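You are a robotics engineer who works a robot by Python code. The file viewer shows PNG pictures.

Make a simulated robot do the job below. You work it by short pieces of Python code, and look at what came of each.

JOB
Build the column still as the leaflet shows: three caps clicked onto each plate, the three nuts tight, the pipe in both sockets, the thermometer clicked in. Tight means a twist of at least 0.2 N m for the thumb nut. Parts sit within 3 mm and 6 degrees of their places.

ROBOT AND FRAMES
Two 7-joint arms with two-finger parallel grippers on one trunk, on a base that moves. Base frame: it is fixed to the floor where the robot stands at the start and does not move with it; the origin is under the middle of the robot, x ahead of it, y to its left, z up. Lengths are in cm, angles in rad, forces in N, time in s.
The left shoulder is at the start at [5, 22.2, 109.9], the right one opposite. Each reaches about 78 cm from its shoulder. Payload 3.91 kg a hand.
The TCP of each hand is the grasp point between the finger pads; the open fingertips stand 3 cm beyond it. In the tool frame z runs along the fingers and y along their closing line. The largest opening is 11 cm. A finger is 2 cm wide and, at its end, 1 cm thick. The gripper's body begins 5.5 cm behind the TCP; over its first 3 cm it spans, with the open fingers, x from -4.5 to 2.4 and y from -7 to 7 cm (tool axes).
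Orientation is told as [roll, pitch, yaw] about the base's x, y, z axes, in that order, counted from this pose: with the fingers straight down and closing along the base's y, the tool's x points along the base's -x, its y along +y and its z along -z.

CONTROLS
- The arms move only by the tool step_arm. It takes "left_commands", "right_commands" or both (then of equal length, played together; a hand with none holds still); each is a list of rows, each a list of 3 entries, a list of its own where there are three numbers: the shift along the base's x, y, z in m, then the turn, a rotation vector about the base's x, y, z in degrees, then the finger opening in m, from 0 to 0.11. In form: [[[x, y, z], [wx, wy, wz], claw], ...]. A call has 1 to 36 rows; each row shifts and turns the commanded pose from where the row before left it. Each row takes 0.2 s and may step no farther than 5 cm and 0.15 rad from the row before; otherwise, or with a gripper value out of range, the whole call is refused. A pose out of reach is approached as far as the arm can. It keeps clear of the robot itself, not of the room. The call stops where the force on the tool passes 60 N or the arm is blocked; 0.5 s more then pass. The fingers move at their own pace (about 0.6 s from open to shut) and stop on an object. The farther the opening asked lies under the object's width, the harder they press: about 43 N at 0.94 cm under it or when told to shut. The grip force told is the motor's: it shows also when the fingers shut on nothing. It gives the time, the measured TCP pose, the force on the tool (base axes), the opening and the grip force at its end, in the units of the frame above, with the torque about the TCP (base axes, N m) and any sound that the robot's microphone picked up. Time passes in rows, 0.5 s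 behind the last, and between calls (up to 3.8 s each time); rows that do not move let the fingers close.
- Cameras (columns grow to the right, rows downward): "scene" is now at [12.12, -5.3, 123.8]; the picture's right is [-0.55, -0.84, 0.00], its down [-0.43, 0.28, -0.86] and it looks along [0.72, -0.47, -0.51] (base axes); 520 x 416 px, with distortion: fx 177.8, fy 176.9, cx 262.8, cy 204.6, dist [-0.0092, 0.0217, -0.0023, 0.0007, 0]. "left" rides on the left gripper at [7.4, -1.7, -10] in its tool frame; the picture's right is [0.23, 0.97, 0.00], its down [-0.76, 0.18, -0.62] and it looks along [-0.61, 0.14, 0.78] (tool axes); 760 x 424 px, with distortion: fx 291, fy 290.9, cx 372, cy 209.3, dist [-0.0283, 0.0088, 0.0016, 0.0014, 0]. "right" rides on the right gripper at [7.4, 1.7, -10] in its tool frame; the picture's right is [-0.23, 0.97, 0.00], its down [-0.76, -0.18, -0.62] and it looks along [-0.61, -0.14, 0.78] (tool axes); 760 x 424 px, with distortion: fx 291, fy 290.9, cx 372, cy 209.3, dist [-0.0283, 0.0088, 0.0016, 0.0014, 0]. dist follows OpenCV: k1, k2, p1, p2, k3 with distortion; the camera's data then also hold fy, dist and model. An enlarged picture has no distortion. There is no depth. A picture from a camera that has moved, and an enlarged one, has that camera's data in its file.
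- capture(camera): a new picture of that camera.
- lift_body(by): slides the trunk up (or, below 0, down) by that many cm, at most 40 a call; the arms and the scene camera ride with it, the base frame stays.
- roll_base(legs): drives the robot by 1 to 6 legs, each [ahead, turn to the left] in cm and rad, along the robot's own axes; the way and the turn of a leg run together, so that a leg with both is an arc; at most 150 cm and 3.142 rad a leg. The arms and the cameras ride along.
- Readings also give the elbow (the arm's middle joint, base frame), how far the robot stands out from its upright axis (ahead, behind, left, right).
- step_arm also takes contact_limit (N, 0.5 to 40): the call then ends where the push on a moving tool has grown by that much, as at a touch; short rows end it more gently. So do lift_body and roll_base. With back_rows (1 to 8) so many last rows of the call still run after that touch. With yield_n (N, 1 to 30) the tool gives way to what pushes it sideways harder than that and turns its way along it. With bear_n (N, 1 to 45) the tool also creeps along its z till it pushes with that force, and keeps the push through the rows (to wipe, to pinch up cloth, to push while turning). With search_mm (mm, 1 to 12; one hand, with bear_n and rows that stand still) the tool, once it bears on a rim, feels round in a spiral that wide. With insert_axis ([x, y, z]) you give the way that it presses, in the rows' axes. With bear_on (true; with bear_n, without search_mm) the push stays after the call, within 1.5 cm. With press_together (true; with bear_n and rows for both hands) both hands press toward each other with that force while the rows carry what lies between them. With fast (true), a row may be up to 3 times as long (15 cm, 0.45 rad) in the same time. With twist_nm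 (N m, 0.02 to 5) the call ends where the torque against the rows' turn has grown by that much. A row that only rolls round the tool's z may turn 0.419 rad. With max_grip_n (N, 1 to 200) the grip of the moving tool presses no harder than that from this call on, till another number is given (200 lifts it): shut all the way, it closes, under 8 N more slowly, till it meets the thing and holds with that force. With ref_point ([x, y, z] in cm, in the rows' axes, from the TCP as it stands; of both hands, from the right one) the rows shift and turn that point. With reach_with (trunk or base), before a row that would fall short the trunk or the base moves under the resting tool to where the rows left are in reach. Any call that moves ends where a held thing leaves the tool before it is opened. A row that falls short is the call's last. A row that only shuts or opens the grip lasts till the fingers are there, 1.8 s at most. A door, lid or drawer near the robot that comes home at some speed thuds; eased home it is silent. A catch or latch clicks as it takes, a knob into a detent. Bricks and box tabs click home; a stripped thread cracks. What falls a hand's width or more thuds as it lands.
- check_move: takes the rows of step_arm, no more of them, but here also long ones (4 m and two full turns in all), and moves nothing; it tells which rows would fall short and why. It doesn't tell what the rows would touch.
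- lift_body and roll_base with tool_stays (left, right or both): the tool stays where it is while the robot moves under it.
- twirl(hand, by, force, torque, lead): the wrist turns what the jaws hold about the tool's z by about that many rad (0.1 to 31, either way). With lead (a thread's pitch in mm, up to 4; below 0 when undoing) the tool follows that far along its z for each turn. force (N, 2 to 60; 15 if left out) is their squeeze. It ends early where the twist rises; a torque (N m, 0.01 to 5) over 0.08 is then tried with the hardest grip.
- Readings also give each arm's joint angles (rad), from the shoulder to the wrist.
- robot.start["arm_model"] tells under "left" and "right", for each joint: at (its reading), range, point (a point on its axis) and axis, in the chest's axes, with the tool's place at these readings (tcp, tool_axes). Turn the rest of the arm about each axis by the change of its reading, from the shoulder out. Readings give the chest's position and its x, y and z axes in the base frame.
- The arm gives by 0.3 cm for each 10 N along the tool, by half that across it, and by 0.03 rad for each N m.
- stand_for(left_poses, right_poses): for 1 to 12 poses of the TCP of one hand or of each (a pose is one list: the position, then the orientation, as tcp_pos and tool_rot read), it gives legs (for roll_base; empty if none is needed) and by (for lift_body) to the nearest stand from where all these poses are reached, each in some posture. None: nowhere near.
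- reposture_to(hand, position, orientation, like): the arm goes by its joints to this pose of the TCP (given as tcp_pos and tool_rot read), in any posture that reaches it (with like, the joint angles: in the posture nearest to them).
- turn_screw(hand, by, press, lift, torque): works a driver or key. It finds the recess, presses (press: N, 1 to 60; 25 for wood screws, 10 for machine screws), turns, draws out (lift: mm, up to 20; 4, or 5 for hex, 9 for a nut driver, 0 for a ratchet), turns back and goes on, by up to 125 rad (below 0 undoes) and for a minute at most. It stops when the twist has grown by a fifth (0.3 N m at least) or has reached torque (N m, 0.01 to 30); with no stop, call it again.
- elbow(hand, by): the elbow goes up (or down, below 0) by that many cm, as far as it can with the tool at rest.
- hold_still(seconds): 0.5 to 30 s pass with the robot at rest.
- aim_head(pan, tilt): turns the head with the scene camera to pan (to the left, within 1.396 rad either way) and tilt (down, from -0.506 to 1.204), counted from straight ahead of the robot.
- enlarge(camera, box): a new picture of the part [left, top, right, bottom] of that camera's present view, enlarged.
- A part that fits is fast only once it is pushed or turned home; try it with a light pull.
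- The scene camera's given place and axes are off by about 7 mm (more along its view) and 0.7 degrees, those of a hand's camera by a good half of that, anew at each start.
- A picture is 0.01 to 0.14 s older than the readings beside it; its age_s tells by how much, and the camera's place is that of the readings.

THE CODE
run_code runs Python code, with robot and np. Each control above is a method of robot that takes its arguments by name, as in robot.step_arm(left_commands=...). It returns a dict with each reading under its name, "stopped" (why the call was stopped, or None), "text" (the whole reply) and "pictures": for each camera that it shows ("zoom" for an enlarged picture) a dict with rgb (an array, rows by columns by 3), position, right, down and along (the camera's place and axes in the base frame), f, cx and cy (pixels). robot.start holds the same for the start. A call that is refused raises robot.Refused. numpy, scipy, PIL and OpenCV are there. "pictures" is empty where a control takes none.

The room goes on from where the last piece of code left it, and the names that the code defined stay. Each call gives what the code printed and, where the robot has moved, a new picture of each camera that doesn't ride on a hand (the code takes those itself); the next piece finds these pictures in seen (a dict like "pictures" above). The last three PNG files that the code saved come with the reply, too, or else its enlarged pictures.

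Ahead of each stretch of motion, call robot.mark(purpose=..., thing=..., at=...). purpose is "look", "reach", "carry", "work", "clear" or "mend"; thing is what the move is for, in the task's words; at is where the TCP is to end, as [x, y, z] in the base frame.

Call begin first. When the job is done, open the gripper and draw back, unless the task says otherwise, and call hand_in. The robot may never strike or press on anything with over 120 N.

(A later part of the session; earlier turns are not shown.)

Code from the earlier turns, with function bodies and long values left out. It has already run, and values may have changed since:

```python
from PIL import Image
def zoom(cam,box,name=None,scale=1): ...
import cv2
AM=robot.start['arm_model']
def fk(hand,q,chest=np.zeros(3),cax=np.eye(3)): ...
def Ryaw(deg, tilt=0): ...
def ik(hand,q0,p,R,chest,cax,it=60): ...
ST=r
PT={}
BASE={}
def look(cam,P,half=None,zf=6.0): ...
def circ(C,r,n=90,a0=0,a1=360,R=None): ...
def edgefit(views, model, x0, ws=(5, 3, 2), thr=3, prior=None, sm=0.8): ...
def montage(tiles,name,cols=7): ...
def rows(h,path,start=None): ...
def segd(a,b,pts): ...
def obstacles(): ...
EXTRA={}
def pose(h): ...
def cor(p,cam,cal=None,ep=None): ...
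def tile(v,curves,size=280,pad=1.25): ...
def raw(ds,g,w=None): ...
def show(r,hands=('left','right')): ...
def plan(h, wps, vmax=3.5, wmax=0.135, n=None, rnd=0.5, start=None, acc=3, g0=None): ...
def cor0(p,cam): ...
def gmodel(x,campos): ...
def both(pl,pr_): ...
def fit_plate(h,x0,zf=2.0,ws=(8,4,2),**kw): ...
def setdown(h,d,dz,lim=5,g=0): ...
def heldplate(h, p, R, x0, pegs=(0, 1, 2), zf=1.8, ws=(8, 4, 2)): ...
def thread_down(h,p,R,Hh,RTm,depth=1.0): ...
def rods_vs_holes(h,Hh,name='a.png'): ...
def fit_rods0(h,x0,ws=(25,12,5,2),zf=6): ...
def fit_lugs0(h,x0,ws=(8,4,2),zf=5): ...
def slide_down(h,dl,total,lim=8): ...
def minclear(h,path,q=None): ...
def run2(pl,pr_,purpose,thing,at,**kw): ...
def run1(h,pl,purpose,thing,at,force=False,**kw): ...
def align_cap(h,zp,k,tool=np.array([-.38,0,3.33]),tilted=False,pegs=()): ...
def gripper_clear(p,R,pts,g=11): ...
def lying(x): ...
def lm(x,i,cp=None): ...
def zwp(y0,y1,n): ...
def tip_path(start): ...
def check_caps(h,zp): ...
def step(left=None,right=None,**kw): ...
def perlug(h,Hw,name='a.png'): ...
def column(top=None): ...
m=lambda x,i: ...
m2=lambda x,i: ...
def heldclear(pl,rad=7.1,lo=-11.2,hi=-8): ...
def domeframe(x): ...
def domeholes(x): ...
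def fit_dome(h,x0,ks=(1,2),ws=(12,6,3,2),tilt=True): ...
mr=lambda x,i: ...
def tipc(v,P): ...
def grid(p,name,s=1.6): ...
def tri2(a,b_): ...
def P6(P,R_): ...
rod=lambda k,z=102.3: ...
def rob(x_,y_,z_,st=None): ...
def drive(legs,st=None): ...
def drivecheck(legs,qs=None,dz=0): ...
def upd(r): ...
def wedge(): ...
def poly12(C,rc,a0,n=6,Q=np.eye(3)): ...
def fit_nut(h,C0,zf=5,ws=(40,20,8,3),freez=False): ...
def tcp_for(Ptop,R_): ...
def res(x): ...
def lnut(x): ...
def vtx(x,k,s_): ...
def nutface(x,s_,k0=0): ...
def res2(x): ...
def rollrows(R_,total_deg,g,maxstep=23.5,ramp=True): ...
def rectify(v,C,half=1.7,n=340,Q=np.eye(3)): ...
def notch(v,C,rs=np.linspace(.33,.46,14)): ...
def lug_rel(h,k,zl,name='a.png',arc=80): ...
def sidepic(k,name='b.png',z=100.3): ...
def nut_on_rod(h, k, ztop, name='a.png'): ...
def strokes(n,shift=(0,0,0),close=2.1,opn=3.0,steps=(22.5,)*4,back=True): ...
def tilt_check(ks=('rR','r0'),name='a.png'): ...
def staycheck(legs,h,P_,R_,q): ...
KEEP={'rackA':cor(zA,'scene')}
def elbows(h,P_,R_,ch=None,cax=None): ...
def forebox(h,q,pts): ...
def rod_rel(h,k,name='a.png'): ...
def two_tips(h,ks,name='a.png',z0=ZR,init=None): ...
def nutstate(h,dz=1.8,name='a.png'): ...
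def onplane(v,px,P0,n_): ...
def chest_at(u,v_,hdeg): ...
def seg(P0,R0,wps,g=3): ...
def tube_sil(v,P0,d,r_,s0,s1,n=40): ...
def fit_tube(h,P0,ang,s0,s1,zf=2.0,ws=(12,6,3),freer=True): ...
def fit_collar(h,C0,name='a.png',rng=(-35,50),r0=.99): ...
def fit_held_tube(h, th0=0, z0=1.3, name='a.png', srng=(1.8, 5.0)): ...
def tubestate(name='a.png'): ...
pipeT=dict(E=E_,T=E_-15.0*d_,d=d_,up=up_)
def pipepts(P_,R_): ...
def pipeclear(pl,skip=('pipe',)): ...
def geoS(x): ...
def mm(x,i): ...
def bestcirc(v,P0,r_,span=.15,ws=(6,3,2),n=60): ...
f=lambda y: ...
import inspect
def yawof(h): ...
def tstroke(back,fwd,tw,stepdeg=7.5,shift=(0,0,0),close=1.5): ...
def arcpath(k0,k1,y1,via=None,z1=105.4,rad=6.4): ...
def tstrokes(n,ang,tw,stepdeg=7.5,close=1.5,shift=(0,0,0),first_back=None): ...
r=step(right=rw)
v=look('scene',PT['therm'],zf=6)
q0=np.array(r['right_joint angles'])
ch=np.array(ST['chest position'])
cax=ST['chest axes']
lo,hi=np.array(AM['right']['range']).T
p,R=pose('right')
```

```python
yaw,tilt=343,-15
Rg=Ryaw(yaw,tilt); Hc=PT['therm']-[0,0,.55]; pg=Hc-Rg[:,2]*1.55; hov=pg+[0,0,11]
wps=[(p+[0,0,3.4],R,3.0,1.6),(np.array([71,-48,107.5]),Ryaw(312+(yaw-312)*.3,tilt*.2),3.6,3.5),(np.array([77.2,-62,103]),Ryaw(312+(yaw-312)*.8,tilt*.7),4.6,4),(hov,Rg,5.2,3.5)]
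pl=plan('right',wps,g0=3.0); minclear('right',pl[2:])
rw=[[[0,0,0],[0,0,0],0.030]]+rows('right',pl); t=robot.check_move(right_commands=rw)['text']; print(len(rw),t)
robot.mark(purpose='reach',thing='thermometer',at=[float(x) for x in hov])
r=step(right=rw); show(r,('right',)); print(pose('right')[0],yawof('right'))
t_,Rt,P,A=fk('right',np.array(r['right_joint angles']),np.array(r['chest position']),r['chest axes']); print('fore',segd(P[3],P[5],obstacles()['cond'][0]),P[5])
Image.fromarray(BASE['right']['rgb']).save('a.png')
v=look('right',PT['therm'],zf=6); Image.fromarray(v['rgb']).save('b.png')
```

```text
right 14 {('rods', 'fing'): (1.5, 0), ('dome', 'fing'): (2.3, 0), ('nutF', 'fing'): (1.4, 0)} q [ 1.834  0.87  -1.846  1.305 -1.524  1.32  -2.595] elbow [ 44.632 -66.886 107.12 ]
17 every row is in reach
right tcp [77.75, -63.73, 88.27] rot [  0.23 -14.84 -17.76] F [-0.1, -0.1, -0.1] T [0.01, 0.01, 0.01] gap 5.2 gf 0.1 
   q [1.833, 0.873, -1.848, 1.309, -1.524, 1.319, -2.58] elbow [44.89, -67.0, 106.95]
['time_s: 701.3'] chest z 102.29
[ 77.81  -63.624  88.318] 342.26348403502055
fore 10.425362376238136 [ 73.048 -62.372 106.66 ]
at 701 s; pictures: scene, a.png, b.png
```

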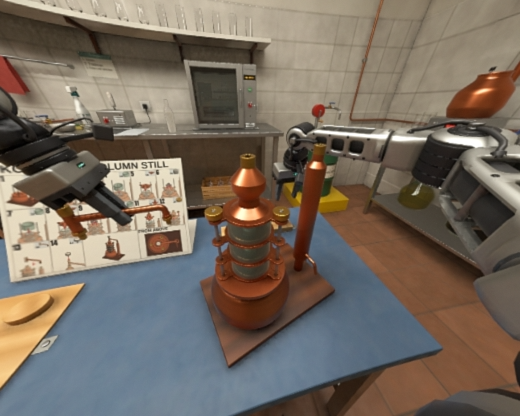

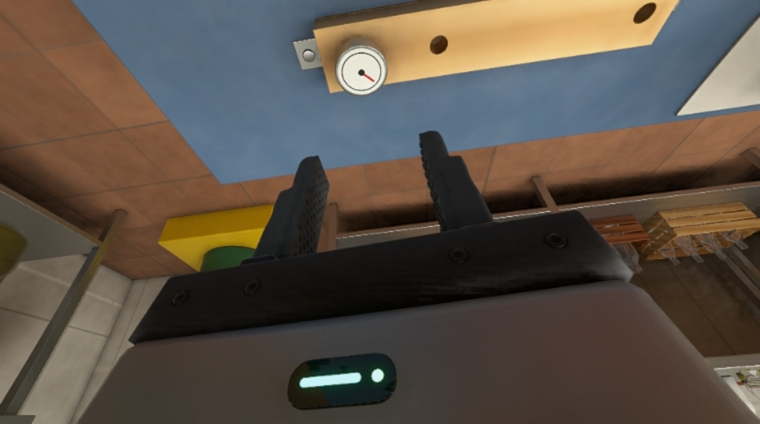

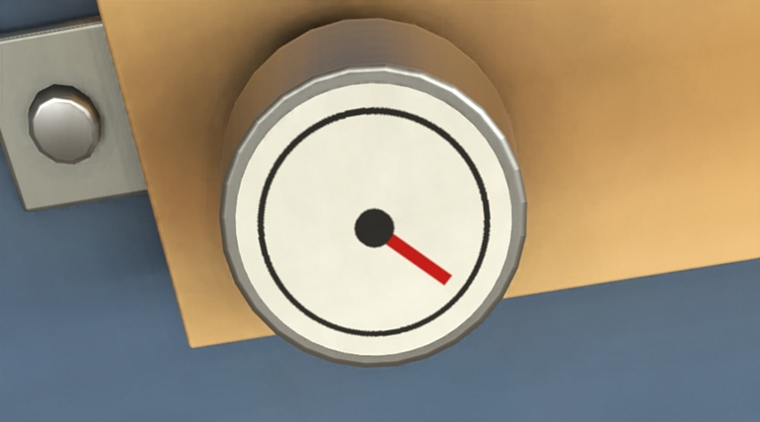

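```python
ST.update({k:v for k,v in r.items() if k in ST})
ref=KEEP['pipe_ref']; ref=ref['rgb'] if isinstance(ref,dict) else ref
z=zoom('left',[330,0,470,78]); now=z['rgb'] if isinstance(z,dict) else z
Image.fromarray(np.vstack([ref,now])).save('a.png')
EXTRA.pop('lefthand',None)
pL,RL=pose('left'); print(pL,yawof('left'))
Dt=PT['domet'].copy(); Ct=PT['condt'].copy(); print(Dt,Ct,np.linalg.norm((Ct-Dt)[:2]),np.degrees(np.arctan2(*(Dt-Ct)[[1,0]])))
Rf=Ryaw(86.0,25); pf=Dt-Rf@pipeT['T']; print('final',pf,'E',pf+Rf@pipeT['E'])
hovL=pf+[0,0,3.2]
wps=[(np.array([76,-23,110]),Ryaw(77,25),0,3.5),(np.array([68,-36,118.5]),Ryaw(83,25),0,3.5),(hovL+[0,0,1.5],Rf,0,3),(hovL,Rf,0,1.5)]
plL=plan('left',wps,g0=0); minclear('left',plL); pipeclear(plL)
print(robot.check_move(left_commands=rows('left',plL+[(pf,Rf,0)]))['text'])
for P_,R_,g in plL: print(P_.round(1),(P_+R_@pipeT['E']).round(1))
```

```text
[ 79.419 -19.489  95.668] 74.27345269182783
[ 61.605 -38.7   107.98 ] [ 60.557 -53.881 107.874] 15.217575090064178 86.05120712744612
final [ 61.117 -45.679 112.042] E [ 60.559 -53.663 107.98 ]
left 18 {} q [ 2.223 -0.276 -1.345  0.807 -1.018  1.571 -0.184] elbow [ 56.493 -12.312 119.692]
pipe clearance {'cond': (np.float64(0.4), 17), 'dome': (np.float64(1.1), 17)}
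every row is in reach
[ 79.3 -19.6  96.2] [ 77.1 -27.3  92.2]
[ 78.9 -20.   97.8] [ 76.8 -27.7  93.7]
[ 78.3 -20.7 100.4] [ 76.2 -28.4  96.4]
[ 77.5 -21.4 103.6] [ 75.6 -29.2  99.5]
[ 76.7 -22.3 106.7] [ 74.9 -30.1 102.6]
[ 75.7 -23.6 109.3] [ 73.9 -31.4 105.3]
[ 74.5 -25.5 111.5] [ 72.8 -33.3 107.4]
[ 73.  -27.9 113.2] [ 71.5 -35.8 109.1]
[ 71.5 -30.4 114.8] [ 70.1 -38.3 110.8]
[ 69.9 -32.9 116.4] [ 68.8 -40.8 112.4]
[ 68.4 -35.3 117.5] [ 67.4 -43.2 113.5]
[ 66.8 -37.7 118. ] [ 65.9 -45.6 113.9]
[ 65.1 -40.  117.8] [ 64.3 -48.  113.7]
[ 63.5 -42.3 117.4] [ 62.8 -50.3 113.3]
[ 61.9 -44.6 116.9] [ 61.3 -52.6 112.9]
[ 61.1 -45.7 116.2] [ 60.6 -53.6 112.1]
[ 61.1 -45.7 115.5] [ 60.6 -53.7 111.4]
[ 61.1 -45.7 115.2] [ 60.6 -53.7 111.2]
at 701 s; pictures: scene, a.png
```

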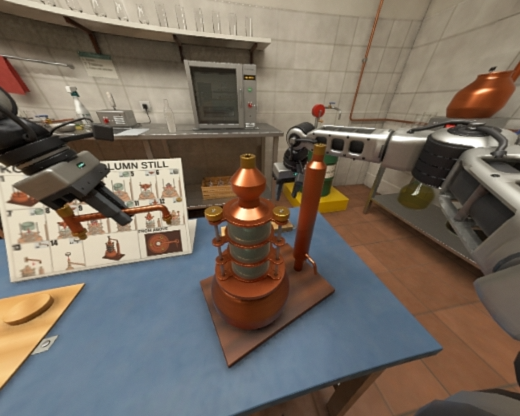

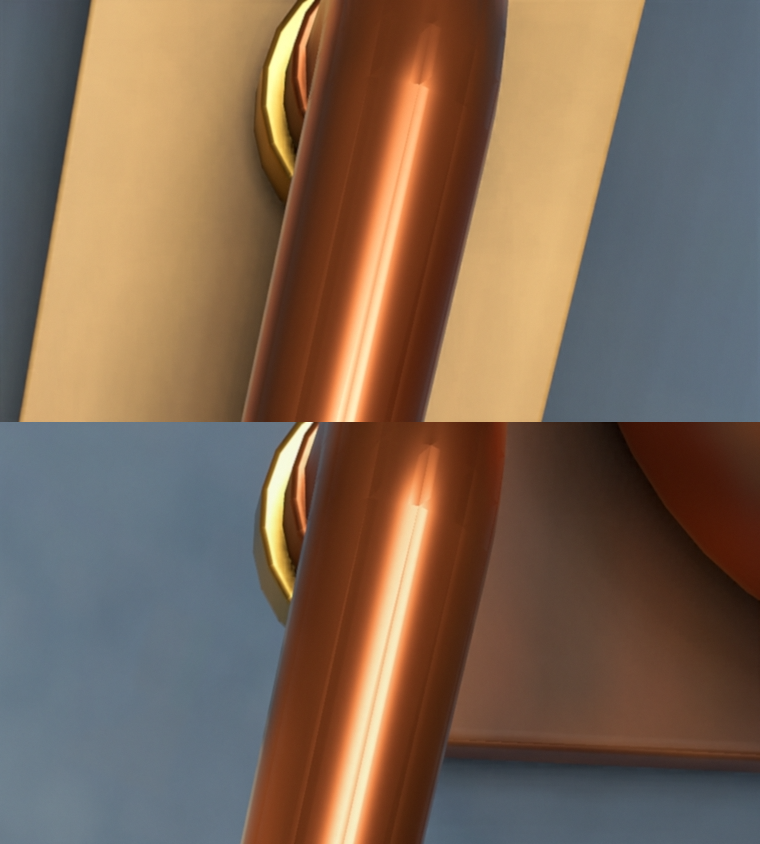

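```python
wps=[(np.array([76,-23,110]),Ryaw(77,25),0,2.8),(np.array([68,-36,118.5]),Ryaw(83,25),0,2.8),(hovL+[0,0,1.5],Rf,0,2.5),(hovL,Rf,0,1.2)]
plL=plan('left',wps,g0=0)
r=run1('left',plL,'carry','pipe',hovL); print(pose('left')[0],yawof('left'))
z=zoom('left',[330,0,470,78]); Image.fromarray(np.vstack([ref,z['rgb'] if isinstance(z,dict) else z])).save('c.png')
Image.fromarray(BASE['left']['rgb']).save('a.png')
v=look('scene',(Dt+Ct)/2+[0,0,3],zf=4.5); Image.fromarray(cv2.resize(v['rgb'],None,fx=2.5,fy=2.5,interpolation=cv2.INTER_CUBIC)).save('b.png')
```

```text
left 21 {} q [ 2.223 -0.276 -1.346  0.807 -1.017  1.57  -0.184] elbow [ 56.491 -12.31  119.695]
every row is in reach
left tcp [61.14, -45.83, 115.32] rot [-0.23 24.98 85.89] F [-0.2, -0.4, -1.2] T [-0.03, 0.03, -0.01] gap 1.33 gf 42.9 
   q [2.229, -0.286, -1.347, 0.792, -1.016, 1.571, -0.188] elbow [56.26, -12.33, 119.66]
['time_s: 706.0'] chest z 102.31
[ 60.971 -45.538 115.418] 85.93357161352145
at 706 s; pictures: scene, c.png, a.png, b.png
```

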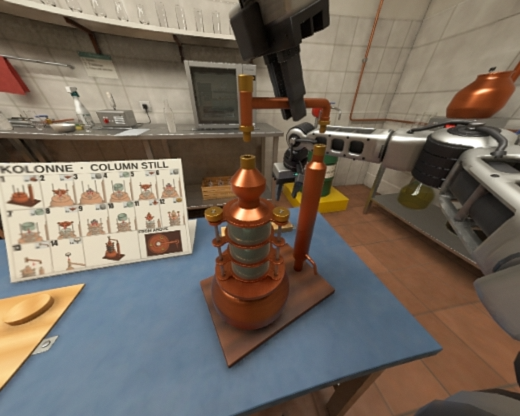

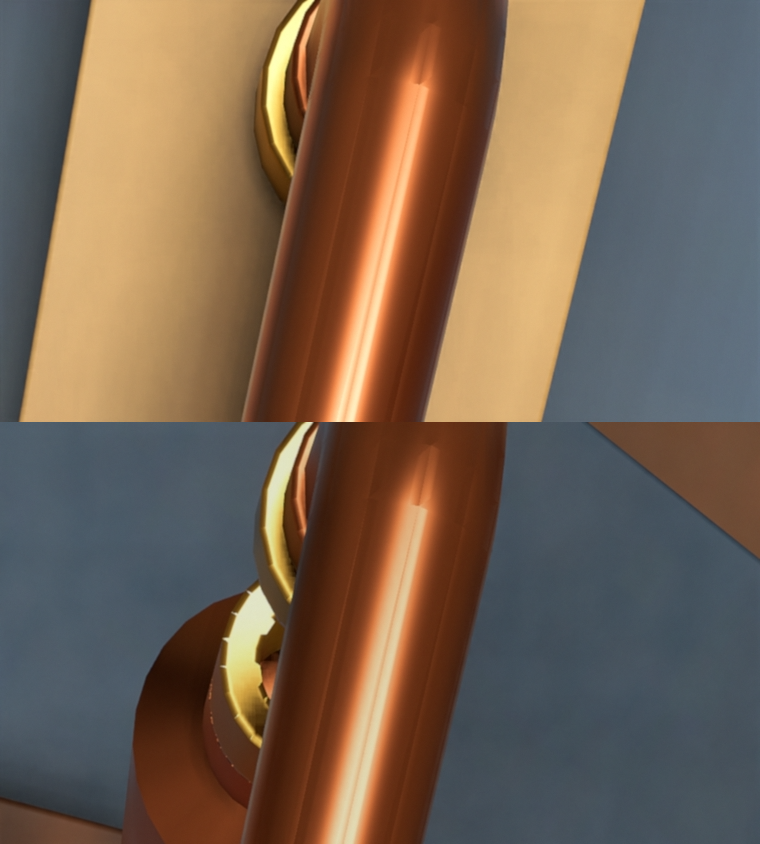

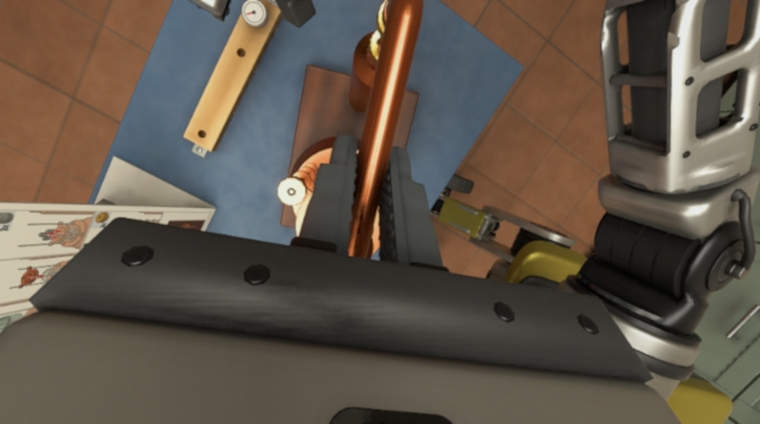

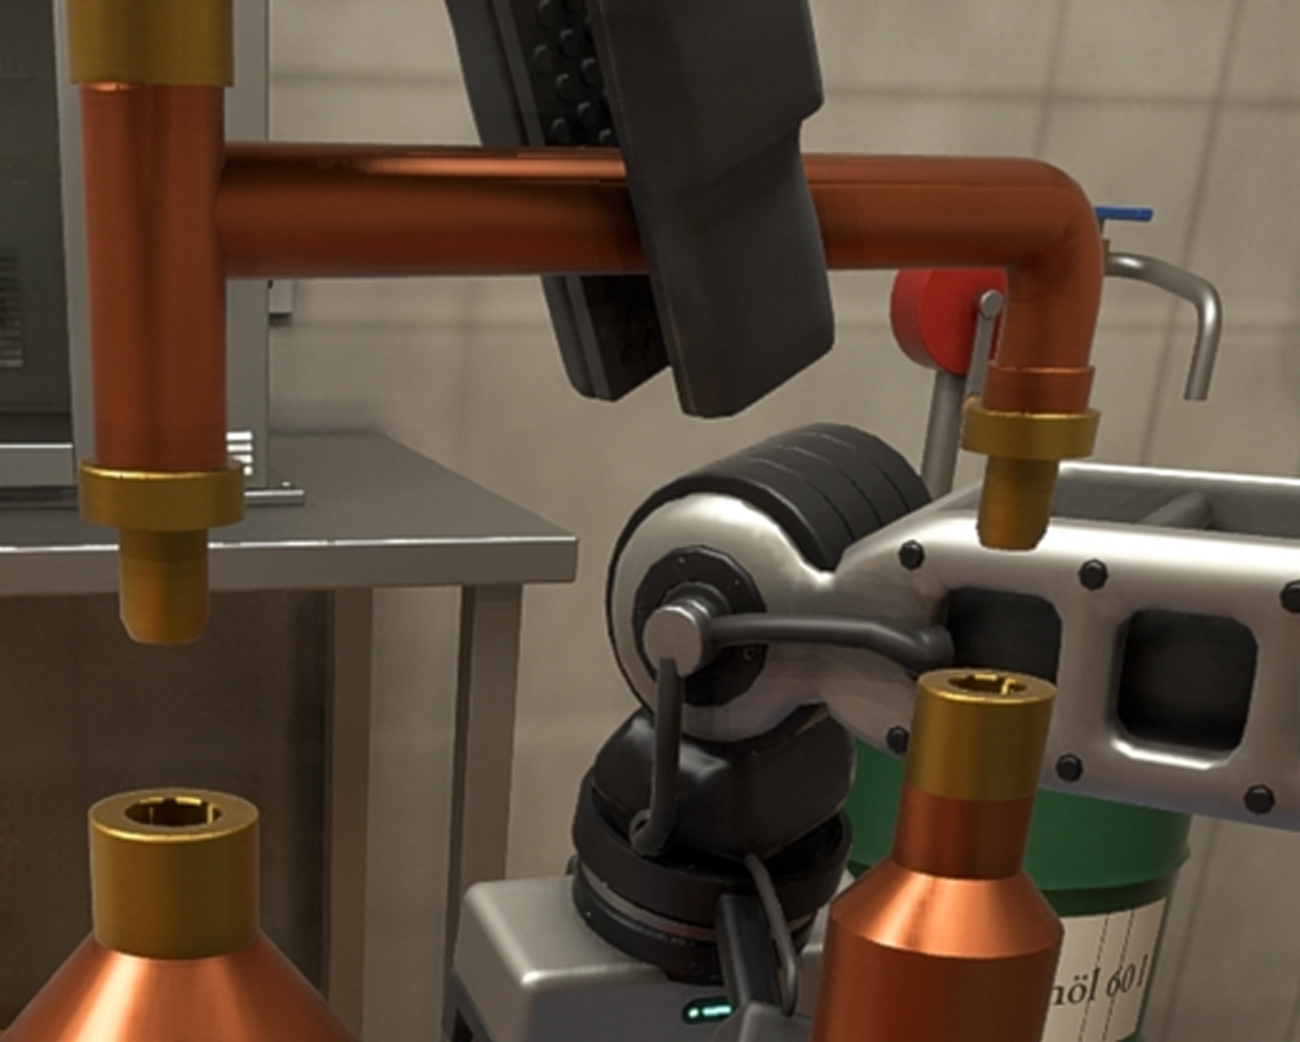

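```python
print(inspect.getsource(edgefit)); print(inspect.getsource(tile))
def cylmodel(C,r,z0,z1,campos,top=True,bot=True,n=24):
    cd=np.arctan2(*(campos-C)[[1,0]]); side=np.array([-np.sin(cd),np.cos(cd),0]); a_=cd+np.radians(np.linspace(-65,65,n)); L=[]
    for s_ in (-1,1): L.append(C+s_*side*r+np.linspace(z0+.08,z1-.08,12)[:,None]*[0,0,1])
    if top: L.append(C+[0,0,z1]+r*np.c_[np.cos(a_),np.sin(a_),0*a_])
    if bot: L.append(C+[0,0,z0]+r*np.c_[np.cos(a_),np.sin(a_),0*a_])
    return L
def pipe_scene(name='a.png'):
    pL,RL=pose('left'); out={}; tl=[]
    for k,S,Pn in (('T',Dt,pL+RL@pipeT['T']),('E',Ct,pL+RL@pipeT['E'])):
        v=cor(look('scene',(S+Pn)/2,zf=6),'scene'); cp=np.array(v['position']); cd=np.arctan2(*(cp-S)[[1,0]]); side=np.array([-np.sin(cd),np.cos(cd),0])
        ms=lambda x,i:[circ(S+side*x[0]+[0,0,x[1]],x[2],60)]+cylmodel(S+side*x[0]+[0,0,x[1]],x[2],-1.6,0,cp,top=False,bot=False)
        xs,e1,n=edgefit([v],ms,[0,0,1.07],ws=(12,6,3,2),thr=4)
        mp=lambda x,i:cylmodel(Pn+side*x[0]+[0,0,x[1]],x[2],0,.6,cp)+cylmodel(Pn+side*x[0]+[0,0,x[1]],x[3],-1.05,-.2,cp,top=False,bot=False)
        xp,e2,n=edgefit([v],mp,[xs[0],xs[1],1.03,.55],ws=(14,7,3,2),thr=4)
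        d=(S+side*xs[0]+[0,0,xs[1]])-(Pn+side*xp[0]+[0,0,xp[1]])
        print(k,'sock',xs.round(3),round(e1,2),'pipe',xp.round(3),round(e2,2),'side',side.round(2),'need lateral',round(d@side,3),'dz',round(d[2],3),'nominal d',(S-Pn).round(2))
        out[k]=(side,d@side,d[2]); tl.append(tile(v,ms(xs,0)+mp(xp,0),600,pad=1.2))
    montage(tl,name,cols=2); return out
o=pipe_scene()
pL,RL=pose('left'); En=pL+RL@pipeT['E']
v=cor0(zoom('left',[320,0,440,80]),'left') if isinstance(z,dict) else None
print(type(z))
```

```text
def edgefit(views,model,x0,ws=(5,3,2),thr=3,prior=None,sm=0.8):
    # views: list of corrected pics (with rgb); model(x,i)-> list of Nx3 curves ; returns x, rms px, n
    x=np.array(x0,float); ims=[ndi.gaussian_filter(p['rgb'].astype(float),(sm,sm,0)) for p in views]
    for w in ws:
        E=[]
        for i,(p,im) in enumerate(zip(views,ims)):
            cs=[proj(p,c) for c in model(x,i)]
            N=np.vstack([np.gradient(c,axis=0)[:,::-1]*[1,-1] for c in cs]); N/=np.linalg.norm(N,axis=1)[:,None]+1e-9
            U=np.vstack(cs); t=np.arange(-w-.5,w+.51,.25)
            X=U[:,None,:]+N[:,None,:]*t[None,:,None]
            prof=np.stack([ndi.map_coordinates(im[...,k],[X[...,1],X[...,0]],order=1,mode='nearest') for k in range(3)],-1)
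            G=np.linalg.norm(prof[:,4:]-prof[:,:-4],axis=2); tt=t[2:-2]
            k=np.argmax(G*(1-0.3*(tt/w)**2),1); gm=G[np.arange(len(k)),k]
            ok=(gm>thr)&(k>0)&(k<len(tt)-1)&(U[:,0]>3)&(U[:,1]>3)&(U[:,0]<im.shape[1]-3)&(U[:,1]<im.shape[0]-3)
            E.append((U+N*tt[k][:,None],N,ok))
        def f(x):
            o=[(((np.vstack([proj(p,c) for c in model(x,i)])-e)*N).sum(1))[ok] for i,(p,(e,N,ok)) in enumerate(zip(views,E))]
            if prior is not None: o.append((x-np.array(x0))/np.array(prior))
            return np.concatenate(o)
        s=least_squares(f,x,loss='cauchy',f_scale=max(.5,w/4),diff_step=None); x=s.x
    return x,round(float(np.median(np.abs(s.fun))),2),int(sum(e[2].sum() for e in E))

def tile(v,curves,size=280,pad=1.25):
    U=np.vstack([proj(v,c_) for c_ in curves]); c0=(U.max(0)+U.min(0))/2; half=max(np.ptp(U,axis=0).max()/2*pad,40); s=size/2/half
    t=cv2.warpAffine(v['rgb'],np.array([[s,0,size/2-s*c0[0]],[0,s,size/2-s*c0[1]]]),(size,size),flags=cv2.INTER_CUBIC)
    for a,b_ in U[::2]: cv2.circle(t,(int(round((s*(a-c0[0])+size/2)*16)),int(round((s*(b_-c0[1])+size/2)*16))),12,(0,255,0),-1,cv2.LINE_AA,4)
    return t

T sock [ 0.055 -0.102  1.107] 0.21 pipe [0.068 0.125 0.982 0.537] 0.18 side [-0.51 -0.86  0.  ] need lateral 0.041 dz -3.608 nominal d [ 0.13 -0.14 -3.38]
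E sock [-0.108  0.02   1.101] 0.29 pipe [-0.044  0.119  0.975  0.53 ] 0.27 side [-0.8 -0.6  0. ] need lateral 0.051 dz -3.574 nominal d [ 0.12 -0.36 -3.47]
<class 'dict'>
at 706 s; pictures: a.png
```

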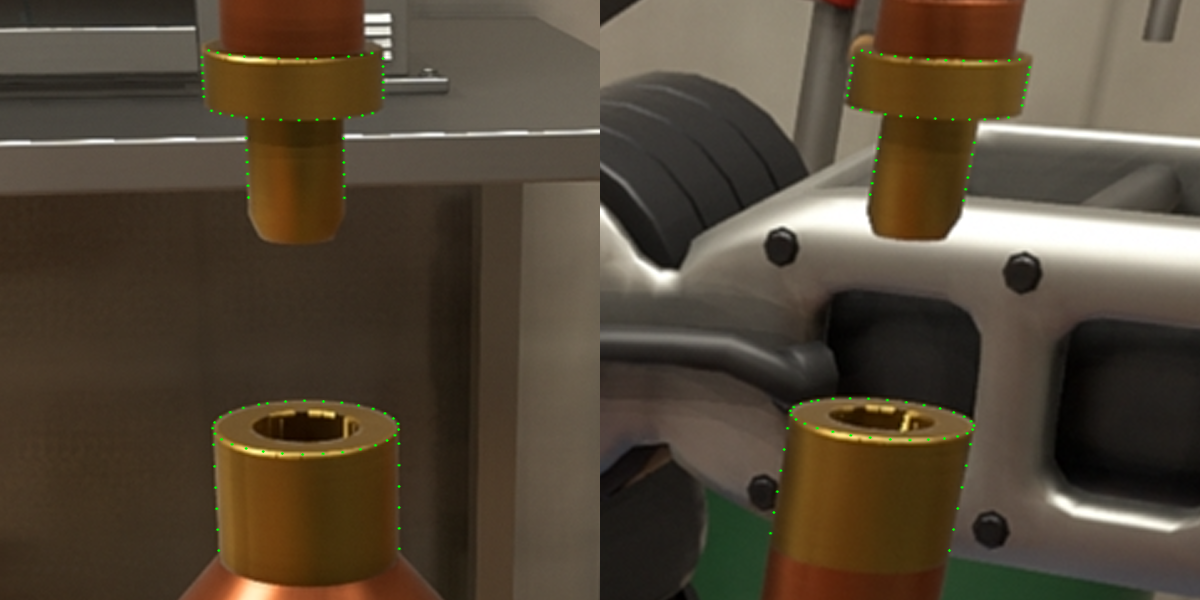

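```python
def pipe_hand(name='a.png'):
    pL,RL=pose('left'); En=pL+RL@pipeT['E']
    v=cor0(zoom('left',[320,0,447,71]),'left')
    aa=np.radians(np.linspace(-50,50,40)-4)
    arc=lambda C,r,a=aa:C+r*np.c_[np.cos(a),np.sin(a),0*a]
    zs_=En[2]-3.6 if En[2]>111 else 107.9
    ms=lambda x,i:[arc(np.r_[x[:2],zs_],1.09,np.radians(np.linspace(-40,55,40)))]
    xs,e1,n=edgefit([v],ms,Ct[:2]+[0,.1],ws=(14,7,3,2),thr=6)
    mp=lambda x,i:[arc(np.r_[x[:2],En[2]+.6],.975,np.radians(np.linspace(-45,40,40)))]
    xp,e2,n=edgefit([v],mp,En[:2],ws=(10,5,3,2),thr=6)
    print('sock',xs.round(3),e1,'collar',xp.round(3),e2,'nominal E',En.round(3),'need',(xs-xp).round(3),'cam',np.round(v['position'],1))
    Image.fromarray(tile(v,ms(xs,0)+mp(xp,0),800,pad=1.5)).save(name); return xs-xp
dE=pipe_hand()
```

```text
sock [ 60.367 -53.672] 0.85 collar [ 60.41  -53.559] 0.28 nominal E [ 60.434 -53.521 111.349] need [-0.042 -0.113] cam [ 62.3 -47.9 127.4]
at 706 s; pictures: a.png
```

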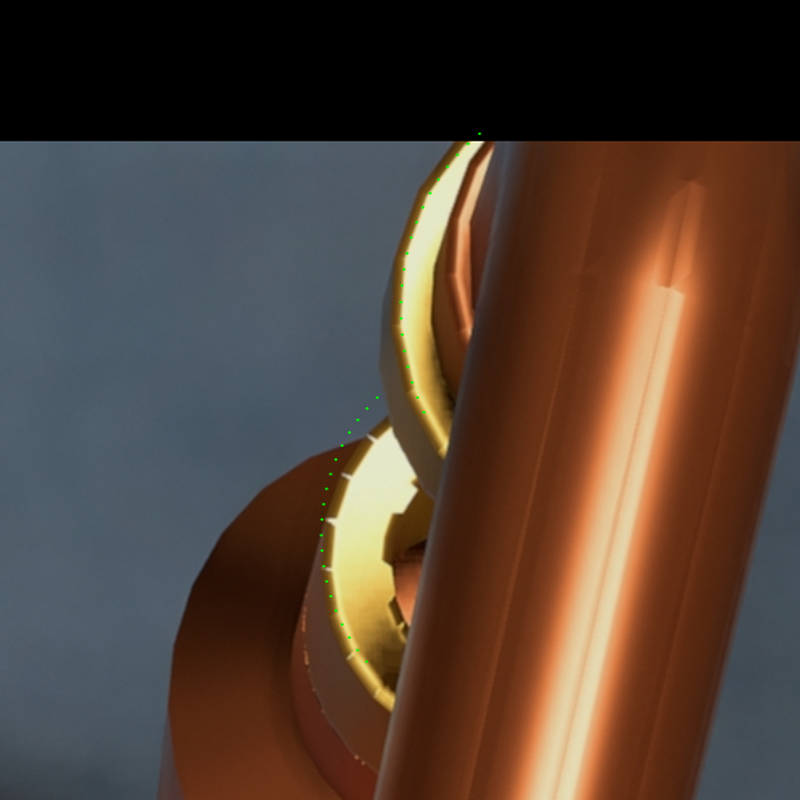

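```python
def pipe_hand(name='a.png',init=(60.4,-53.45),zs_=None):
    pL,RL=pose('left'); En=pL+RL@pipeT['E']
    v=cor0(zoom('left',[320,0,447,71]),'left')
    arc=lambda C,r,a:C+r*np.c_[np.cos(a),np.sin(a),0*a]
    zs_=En[2]-3.55 if zs_ is None else zs_
    ms=lambda x,i:[arc(np.r_[x[:2],zs_],1.045,np.radians(np.linspace(-35,60,40)))]
    xs,e1,n=edgefit([v],ms,init,ws=(8,5,3,2),thr=6)
    mp=lambda x,i:[arc(np.r_[x[:2],En[2]+.6],.925,np.radians(np.linspace(-40,50,40)))]
    xp,e2,n=edgefit([v],mp,En[:2],ws=(8,5,3,2),thr=6)
    print('sock',xs.round(3),e1,'collar',xp.round(3),e2,'nominal E',En.round(3),'need',(xs-xp).round(3),'cam',np.round(v['position'],1))
    Image.fromarray(tile(v,ms(xs,0)+mp(xp,0),800,pad=1.5)).save(name); return xs-xp
dE=pipe_hand()
```

```text
sock [ 60.322 -53.486] 0.3 collar [ 60.465 -53.556] 0.45 nominal E [ 60.434 -53.521 111.349] need [-0.143  0.07 ] cam [ 62.3 -47.9 127.4]
at 706 s; pictures: a.png
```

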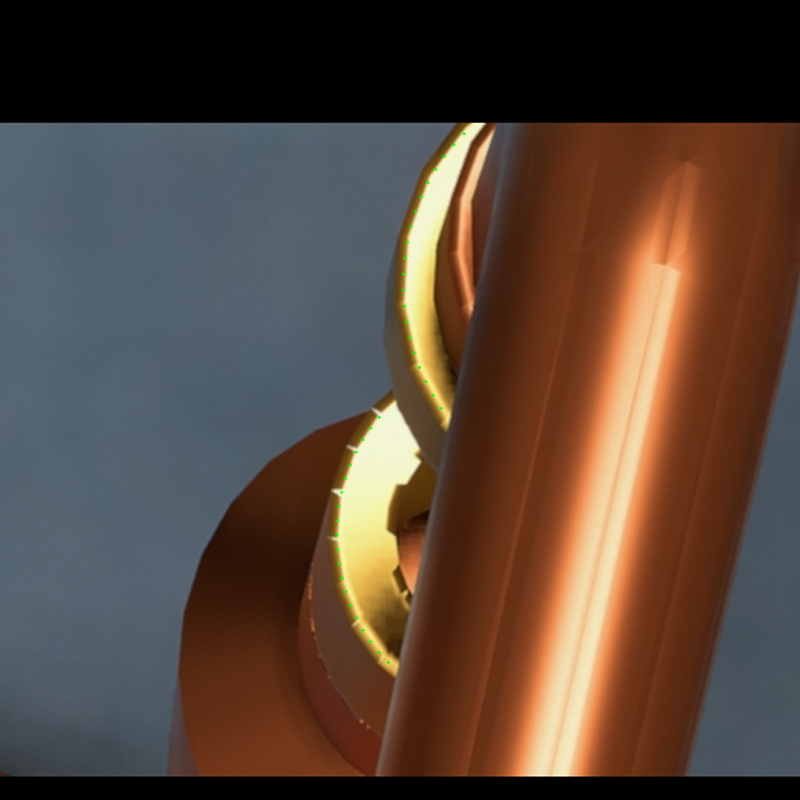

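```python
robot.mark(purpose='carry',thing='pipe',at=[61.0,-45.7,111.75])
ds=[(-0.08,0.03,-0.4),(-0.06,0.02,-0.6),(0,0,-0.5),(0,0,-0.4)]+[(0,0,-0.3)]*5+[(0,0,-0.15)]*3
r=step(left=raw(ds,0),contact_limit=6); show(r,('left',)); print(pose('left')[0])
v=look('scene',(Dt+Ct)/2+[0,0,2],zf=4.5); Image.fromarray(cv2.resize(v['rgb'],None,fx=2.5,fy=2.5,interpolation=cv2.INTER_CUBIC)).save('b.png')
z=zoom('left',[330,0,470,78]); Image.fromarray(np.vstack([ref,z['rgb']])).save('c.png')
```

```text
left tcp [61.0, -45.72, 111.84] rot [-0.4  25.32 85.94] F [0.3, -0.9, 3.4] T [0.08, -0.01, -0.03] gap 1.33 gf 42.6 
   q [2.161, -0.218, -1.381, 0.984, -1.049, 1.473, -0.115] elbow [58.23, -10.79, 118.54]
['time_s: 708.6'] chest z 102.32
[ 60.998 -45.553 111.887]
at 709 s; pictures: scene, b.png, c.png
```

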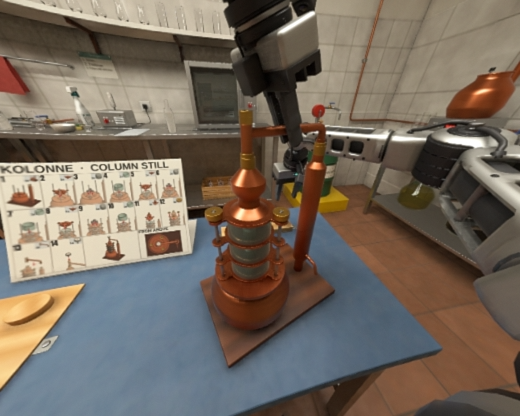

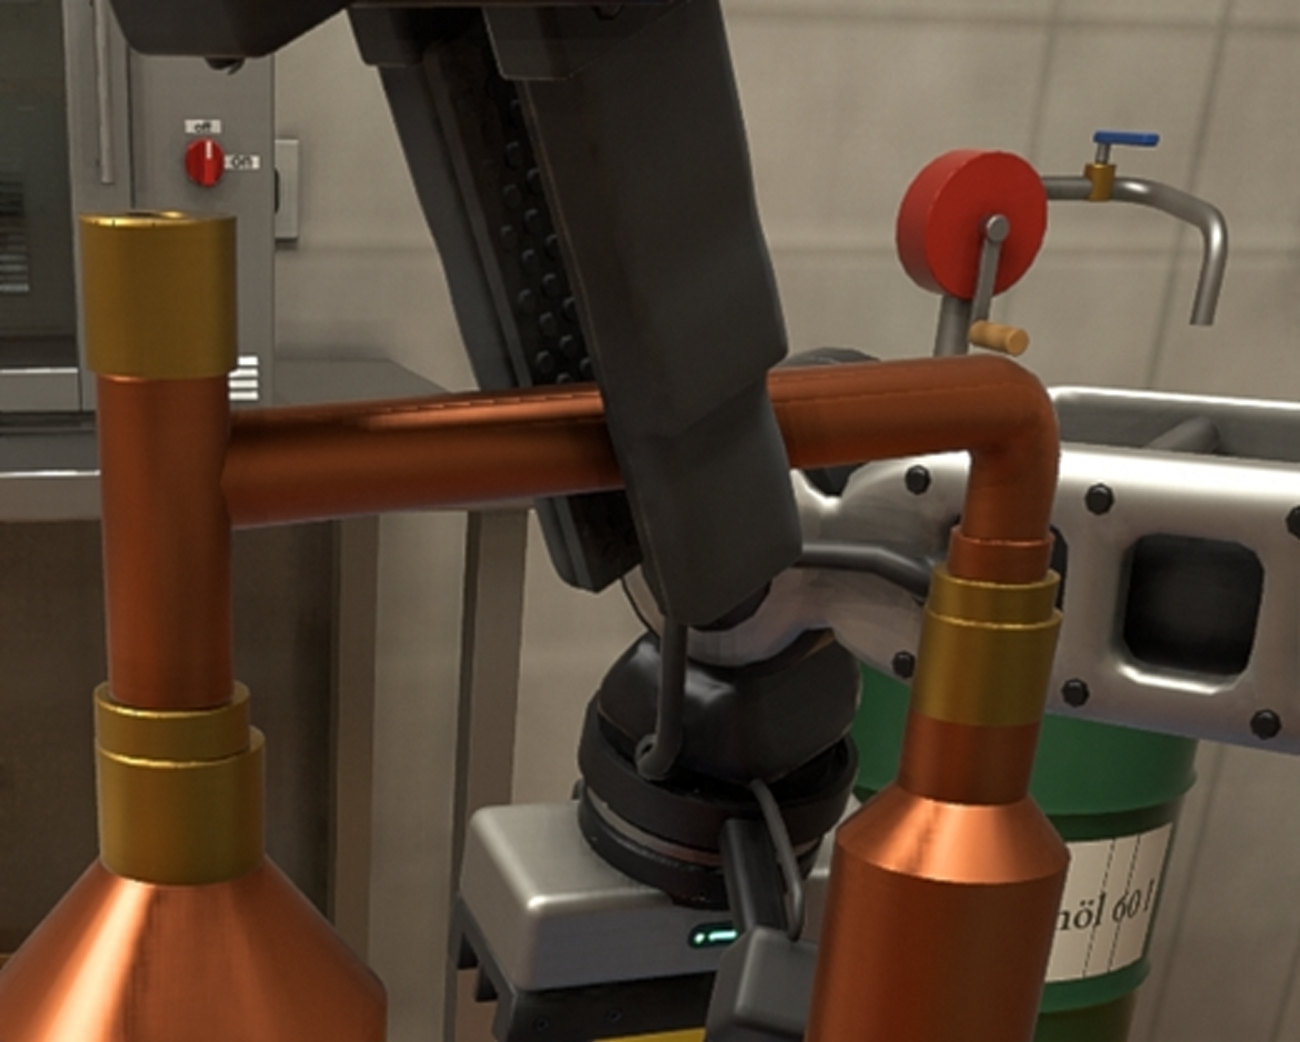

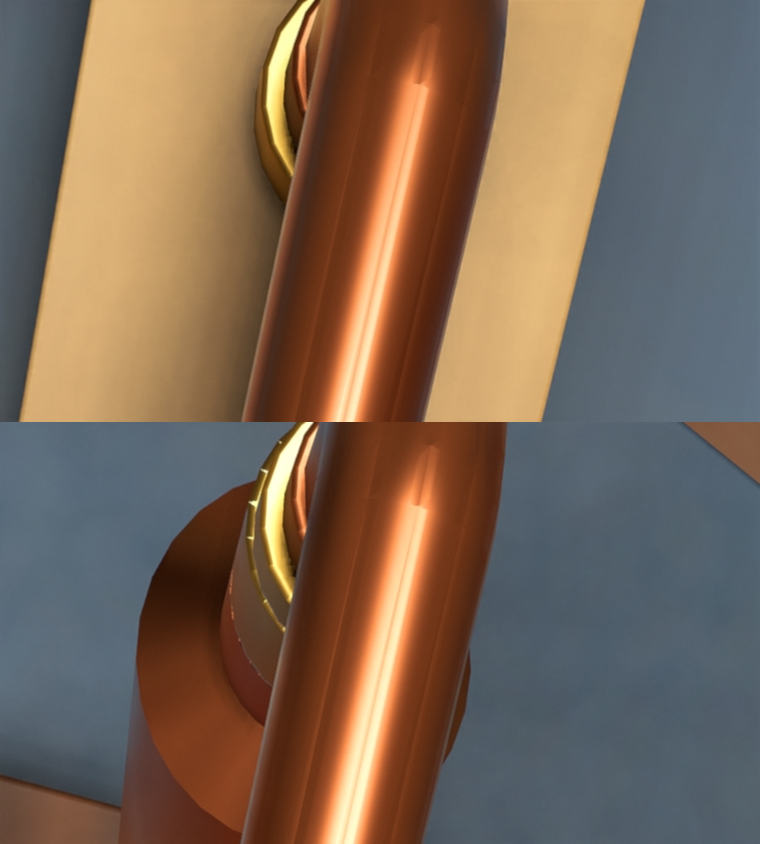

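```python
robot.mark(purpose='work',thing='pipe',at=[61.0,-45.7,111.7])
r=step(left=raw([(0,0,-0.1)]*3,0),contact_limit=9); show(r,('left',)); print(pose('left')[0])
ims=[]
for S in (Dt,Ct):
    v=cor(look('scene',S,zf=6),'scene'); ims.append(tile(v,[np.array([S+[0,0,1.8],S-[0,0,1.8]])],600,pad=1.0))
montage(ims,'a.png',cols=2)
```

```text
left tcp [61.03, -45.72, 111.84] rot [-0.17 25.27 86.06] F [-0.1, -1.0, -0.1] T [0.05, -0.05, -0.01] gap 1.33 gf 43.3 
   q [2.161, -0.218, -1.379, 0.981, -1.047, 1.475, -0.115] elbow [58.11, -10.79, 118.66]
['time_s: 710.1', "stopped in row 3 (left hand): the force on the tool changed by as much as was asked; the commanded pose now lies on the row's line, as far along as the tool got"] chest z 102.3
[ 61.    -45.467 111.871]
at 710 s; pictures: scene, a.png
```

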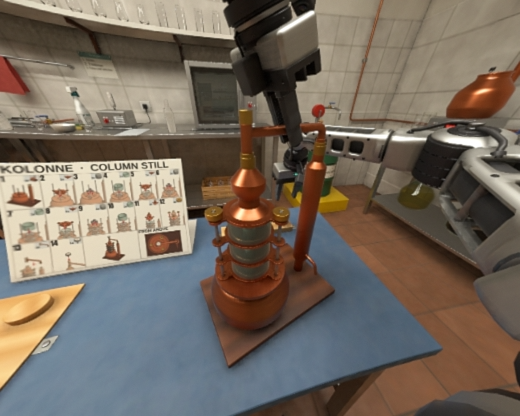

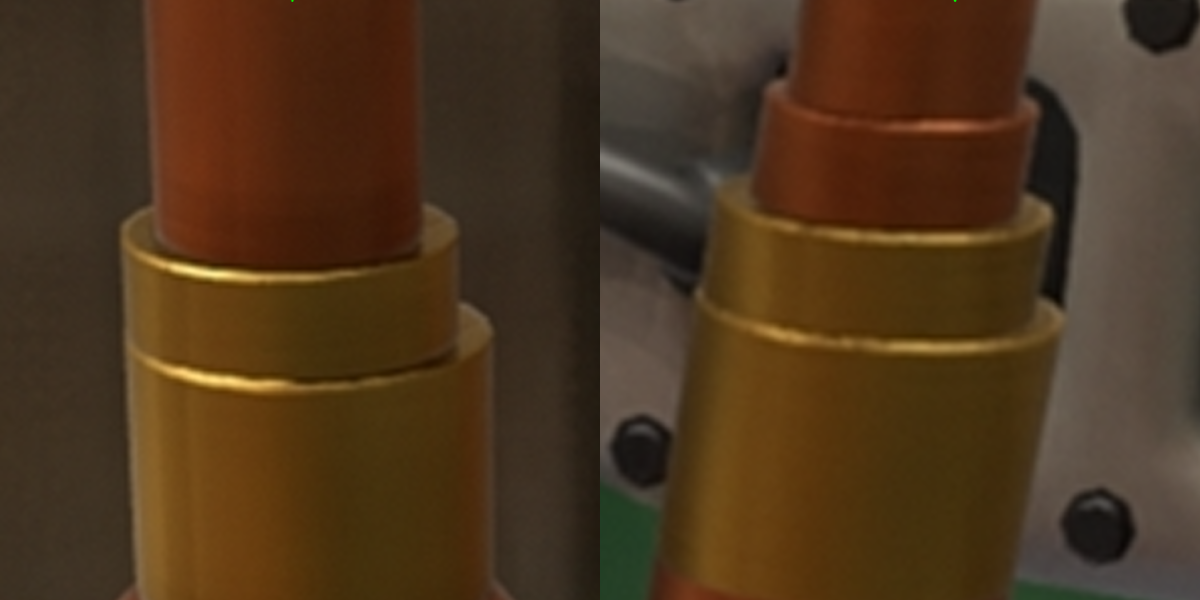

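```python
pL,RL=pose('left'); EXTRA['pipe']=(pipepts(pL,RL),0.9); PT['pipetop']=pL+RL@pipeT['T']+[0,0,6.1]; print(PT['pipetop'])
park=np.array([58,-6,108.])
wps=[(pL+[0,0,5.5],RL,3.4,2.0),(np.array([65.5,-39,120]),Ryaw(84,24),3.4,3),(np.array([65,-25,118]),Ryaw(78,18),3.4,4),(park,Ryaw(70,8),3.4,4)]
plL=plan('left',wps,g0=3.4); minclear('left',plL[3:]); rw=[[[0,0,0],[0,0,0],0.034]]+rows('left',plL); print(len(rw),robot.check_move(left_commands=rw)['text'])
for P_,R_,g in plL[:10]: print(P_.round(1),{k:round(v-.9,1) for k,v in gripper_clear(P_,R_,EXTRA['pipe'][0],g*100).items()})
```

```text
[ 61.476 -38.5   113.887]
left 15 {('pipe', 'fing'): (1.6, 3)} q [ 2.079  0.943 -1.201  2.059 -0.81   1.929 -0.361] elbow [ 56.521  21.241 112.17 ]
19 every row is in reach
[ 61.  -45.5 112.2] {'body': np.float64(2.5), 'fing': np.float64(0.8), 'ring': np.float64(5.2), 'bump': np.float64(0.6)}
[ 61.  -45.5 113.2] {'body': np.float64(3.2), 'fing': np.float64(0.8), 'ring': np.float64(6.2), 'bump': np.float64(1.5)}
[ 61.  -45.5 114.8] {'body': np.float64(4.6), 'fing': np.float64(0.9), 'ring': np.float64(7.8), 'bump': np.float64(3.1)}
[ 61.3 -45.  116.6] {'body': np.float64(6.0), 'fing': np.float64(1.7), 'ring': np.float64(9.6), 'bump': np.float64(4.8)}
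[ 62.2 -43.7 117.9] {'body': np.float64(7.1), 'fing': np.float64(2.8), 'ring': np.float64(11.2), 'bump': np.float64(6.3)}
[ 63.7 -41.6 118.9] {'body': np.float64(8.3), 'fing': np.float64(2.8), 'ring': np.float64(12.9), 'bump': np.float64(8.0)}
[ 64.8 -38.8 119.4] {'body': np.float64(9.7), 'fing': np.float64(1.6), 'ring': np.float64(14.5), 'bump': np.float64(9.8)}
[ 65.3 -35.5 119.4] {'body': np.float64(11.0), 'fing': np.float64(2.6), 'ring': np.float64(15.8), 'bump': np.float64(11.2)}
[ 65.2 -31.7 119. ] {'body': np.float64(12.2), 'fing': np.float64(5.0), 'ring': np.float64(16.8), 'bump': np.float64(12.9)}
[ 65.  -27.9 118.3] {'body': np.float64(13.9), 'fing': np.float64(8.4), 'ring': np.float64(18.0), 'bump': np.float64(15.1)}
at 710 s; pictures: scene
```

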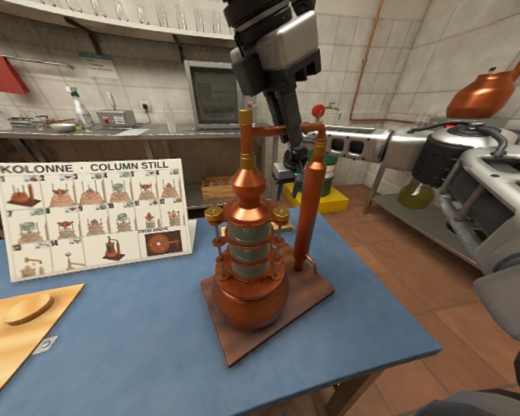

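```python
wps=[(pL+[0,0,5.8],RL,3.4,2.0),(np.array([66.3,-40,120.6]),Ryaw(84,24),3.4,3),(np.array([65.5,-25,118]),Ryaw(78,18),3.4,4),(park,Ryaw(70,8),3.4,4)]
plL=plan('left',wps,g0=3.4); minclear('left',plL[3:]); rw=[[[0,0,0],[0,0,0],0.034]]+rows('left',plL); t=robot.check_move(left_commands=rw)['text']; print(t); assert 'every row' in t
robot.mark(purpose='clear',thing='pipe',at=[float(x) for x in park])
r=step(left=rw); show(r,('left',))
v=look('scene',(Dt+Ct)/2+[0,0,2],zf=4.5); Image.fromarray(cv2.resize(v['rgb'],None,fx=2.5,fy=2.5,interpolation=cv2.INTER_CUBIC)).save('b.png')
ims=[]
for S in (Dt,Ct):
    v=cor(look('scene',S,zf=6),'scene'); ims.append(tile(v,[np.array([S+[0,0,1.8],S-[0,0,1.8]])],600,pad=1.0))
montage(ims,'a.png',cols=2)
```

```text
left 16 {('pipe', 'fing'): (1.7, 0)} q [ 2.081  0.944 -1.204  2.059 -0.809  1.928 -0.362] elbow [ 56.498  21.253 112.194]
every row is in reach
left tcp [57.8, -6.17, 107.77] rot [ 0.29  7.68 70.3 ] F [-1.1, 0.2, 0.7] T [-0.01, 0.02, -0.02] gap 3.44 gf 0.1 
   q [2.15, 0.951, -1.285, 2.068, -0.791, 1.894, -0.377] elbow [55.91, 21.4, 112.96]
['time_s: 714.5'] chest z 102.23
at 714 s; pictures: scene, b.png, a.png
```

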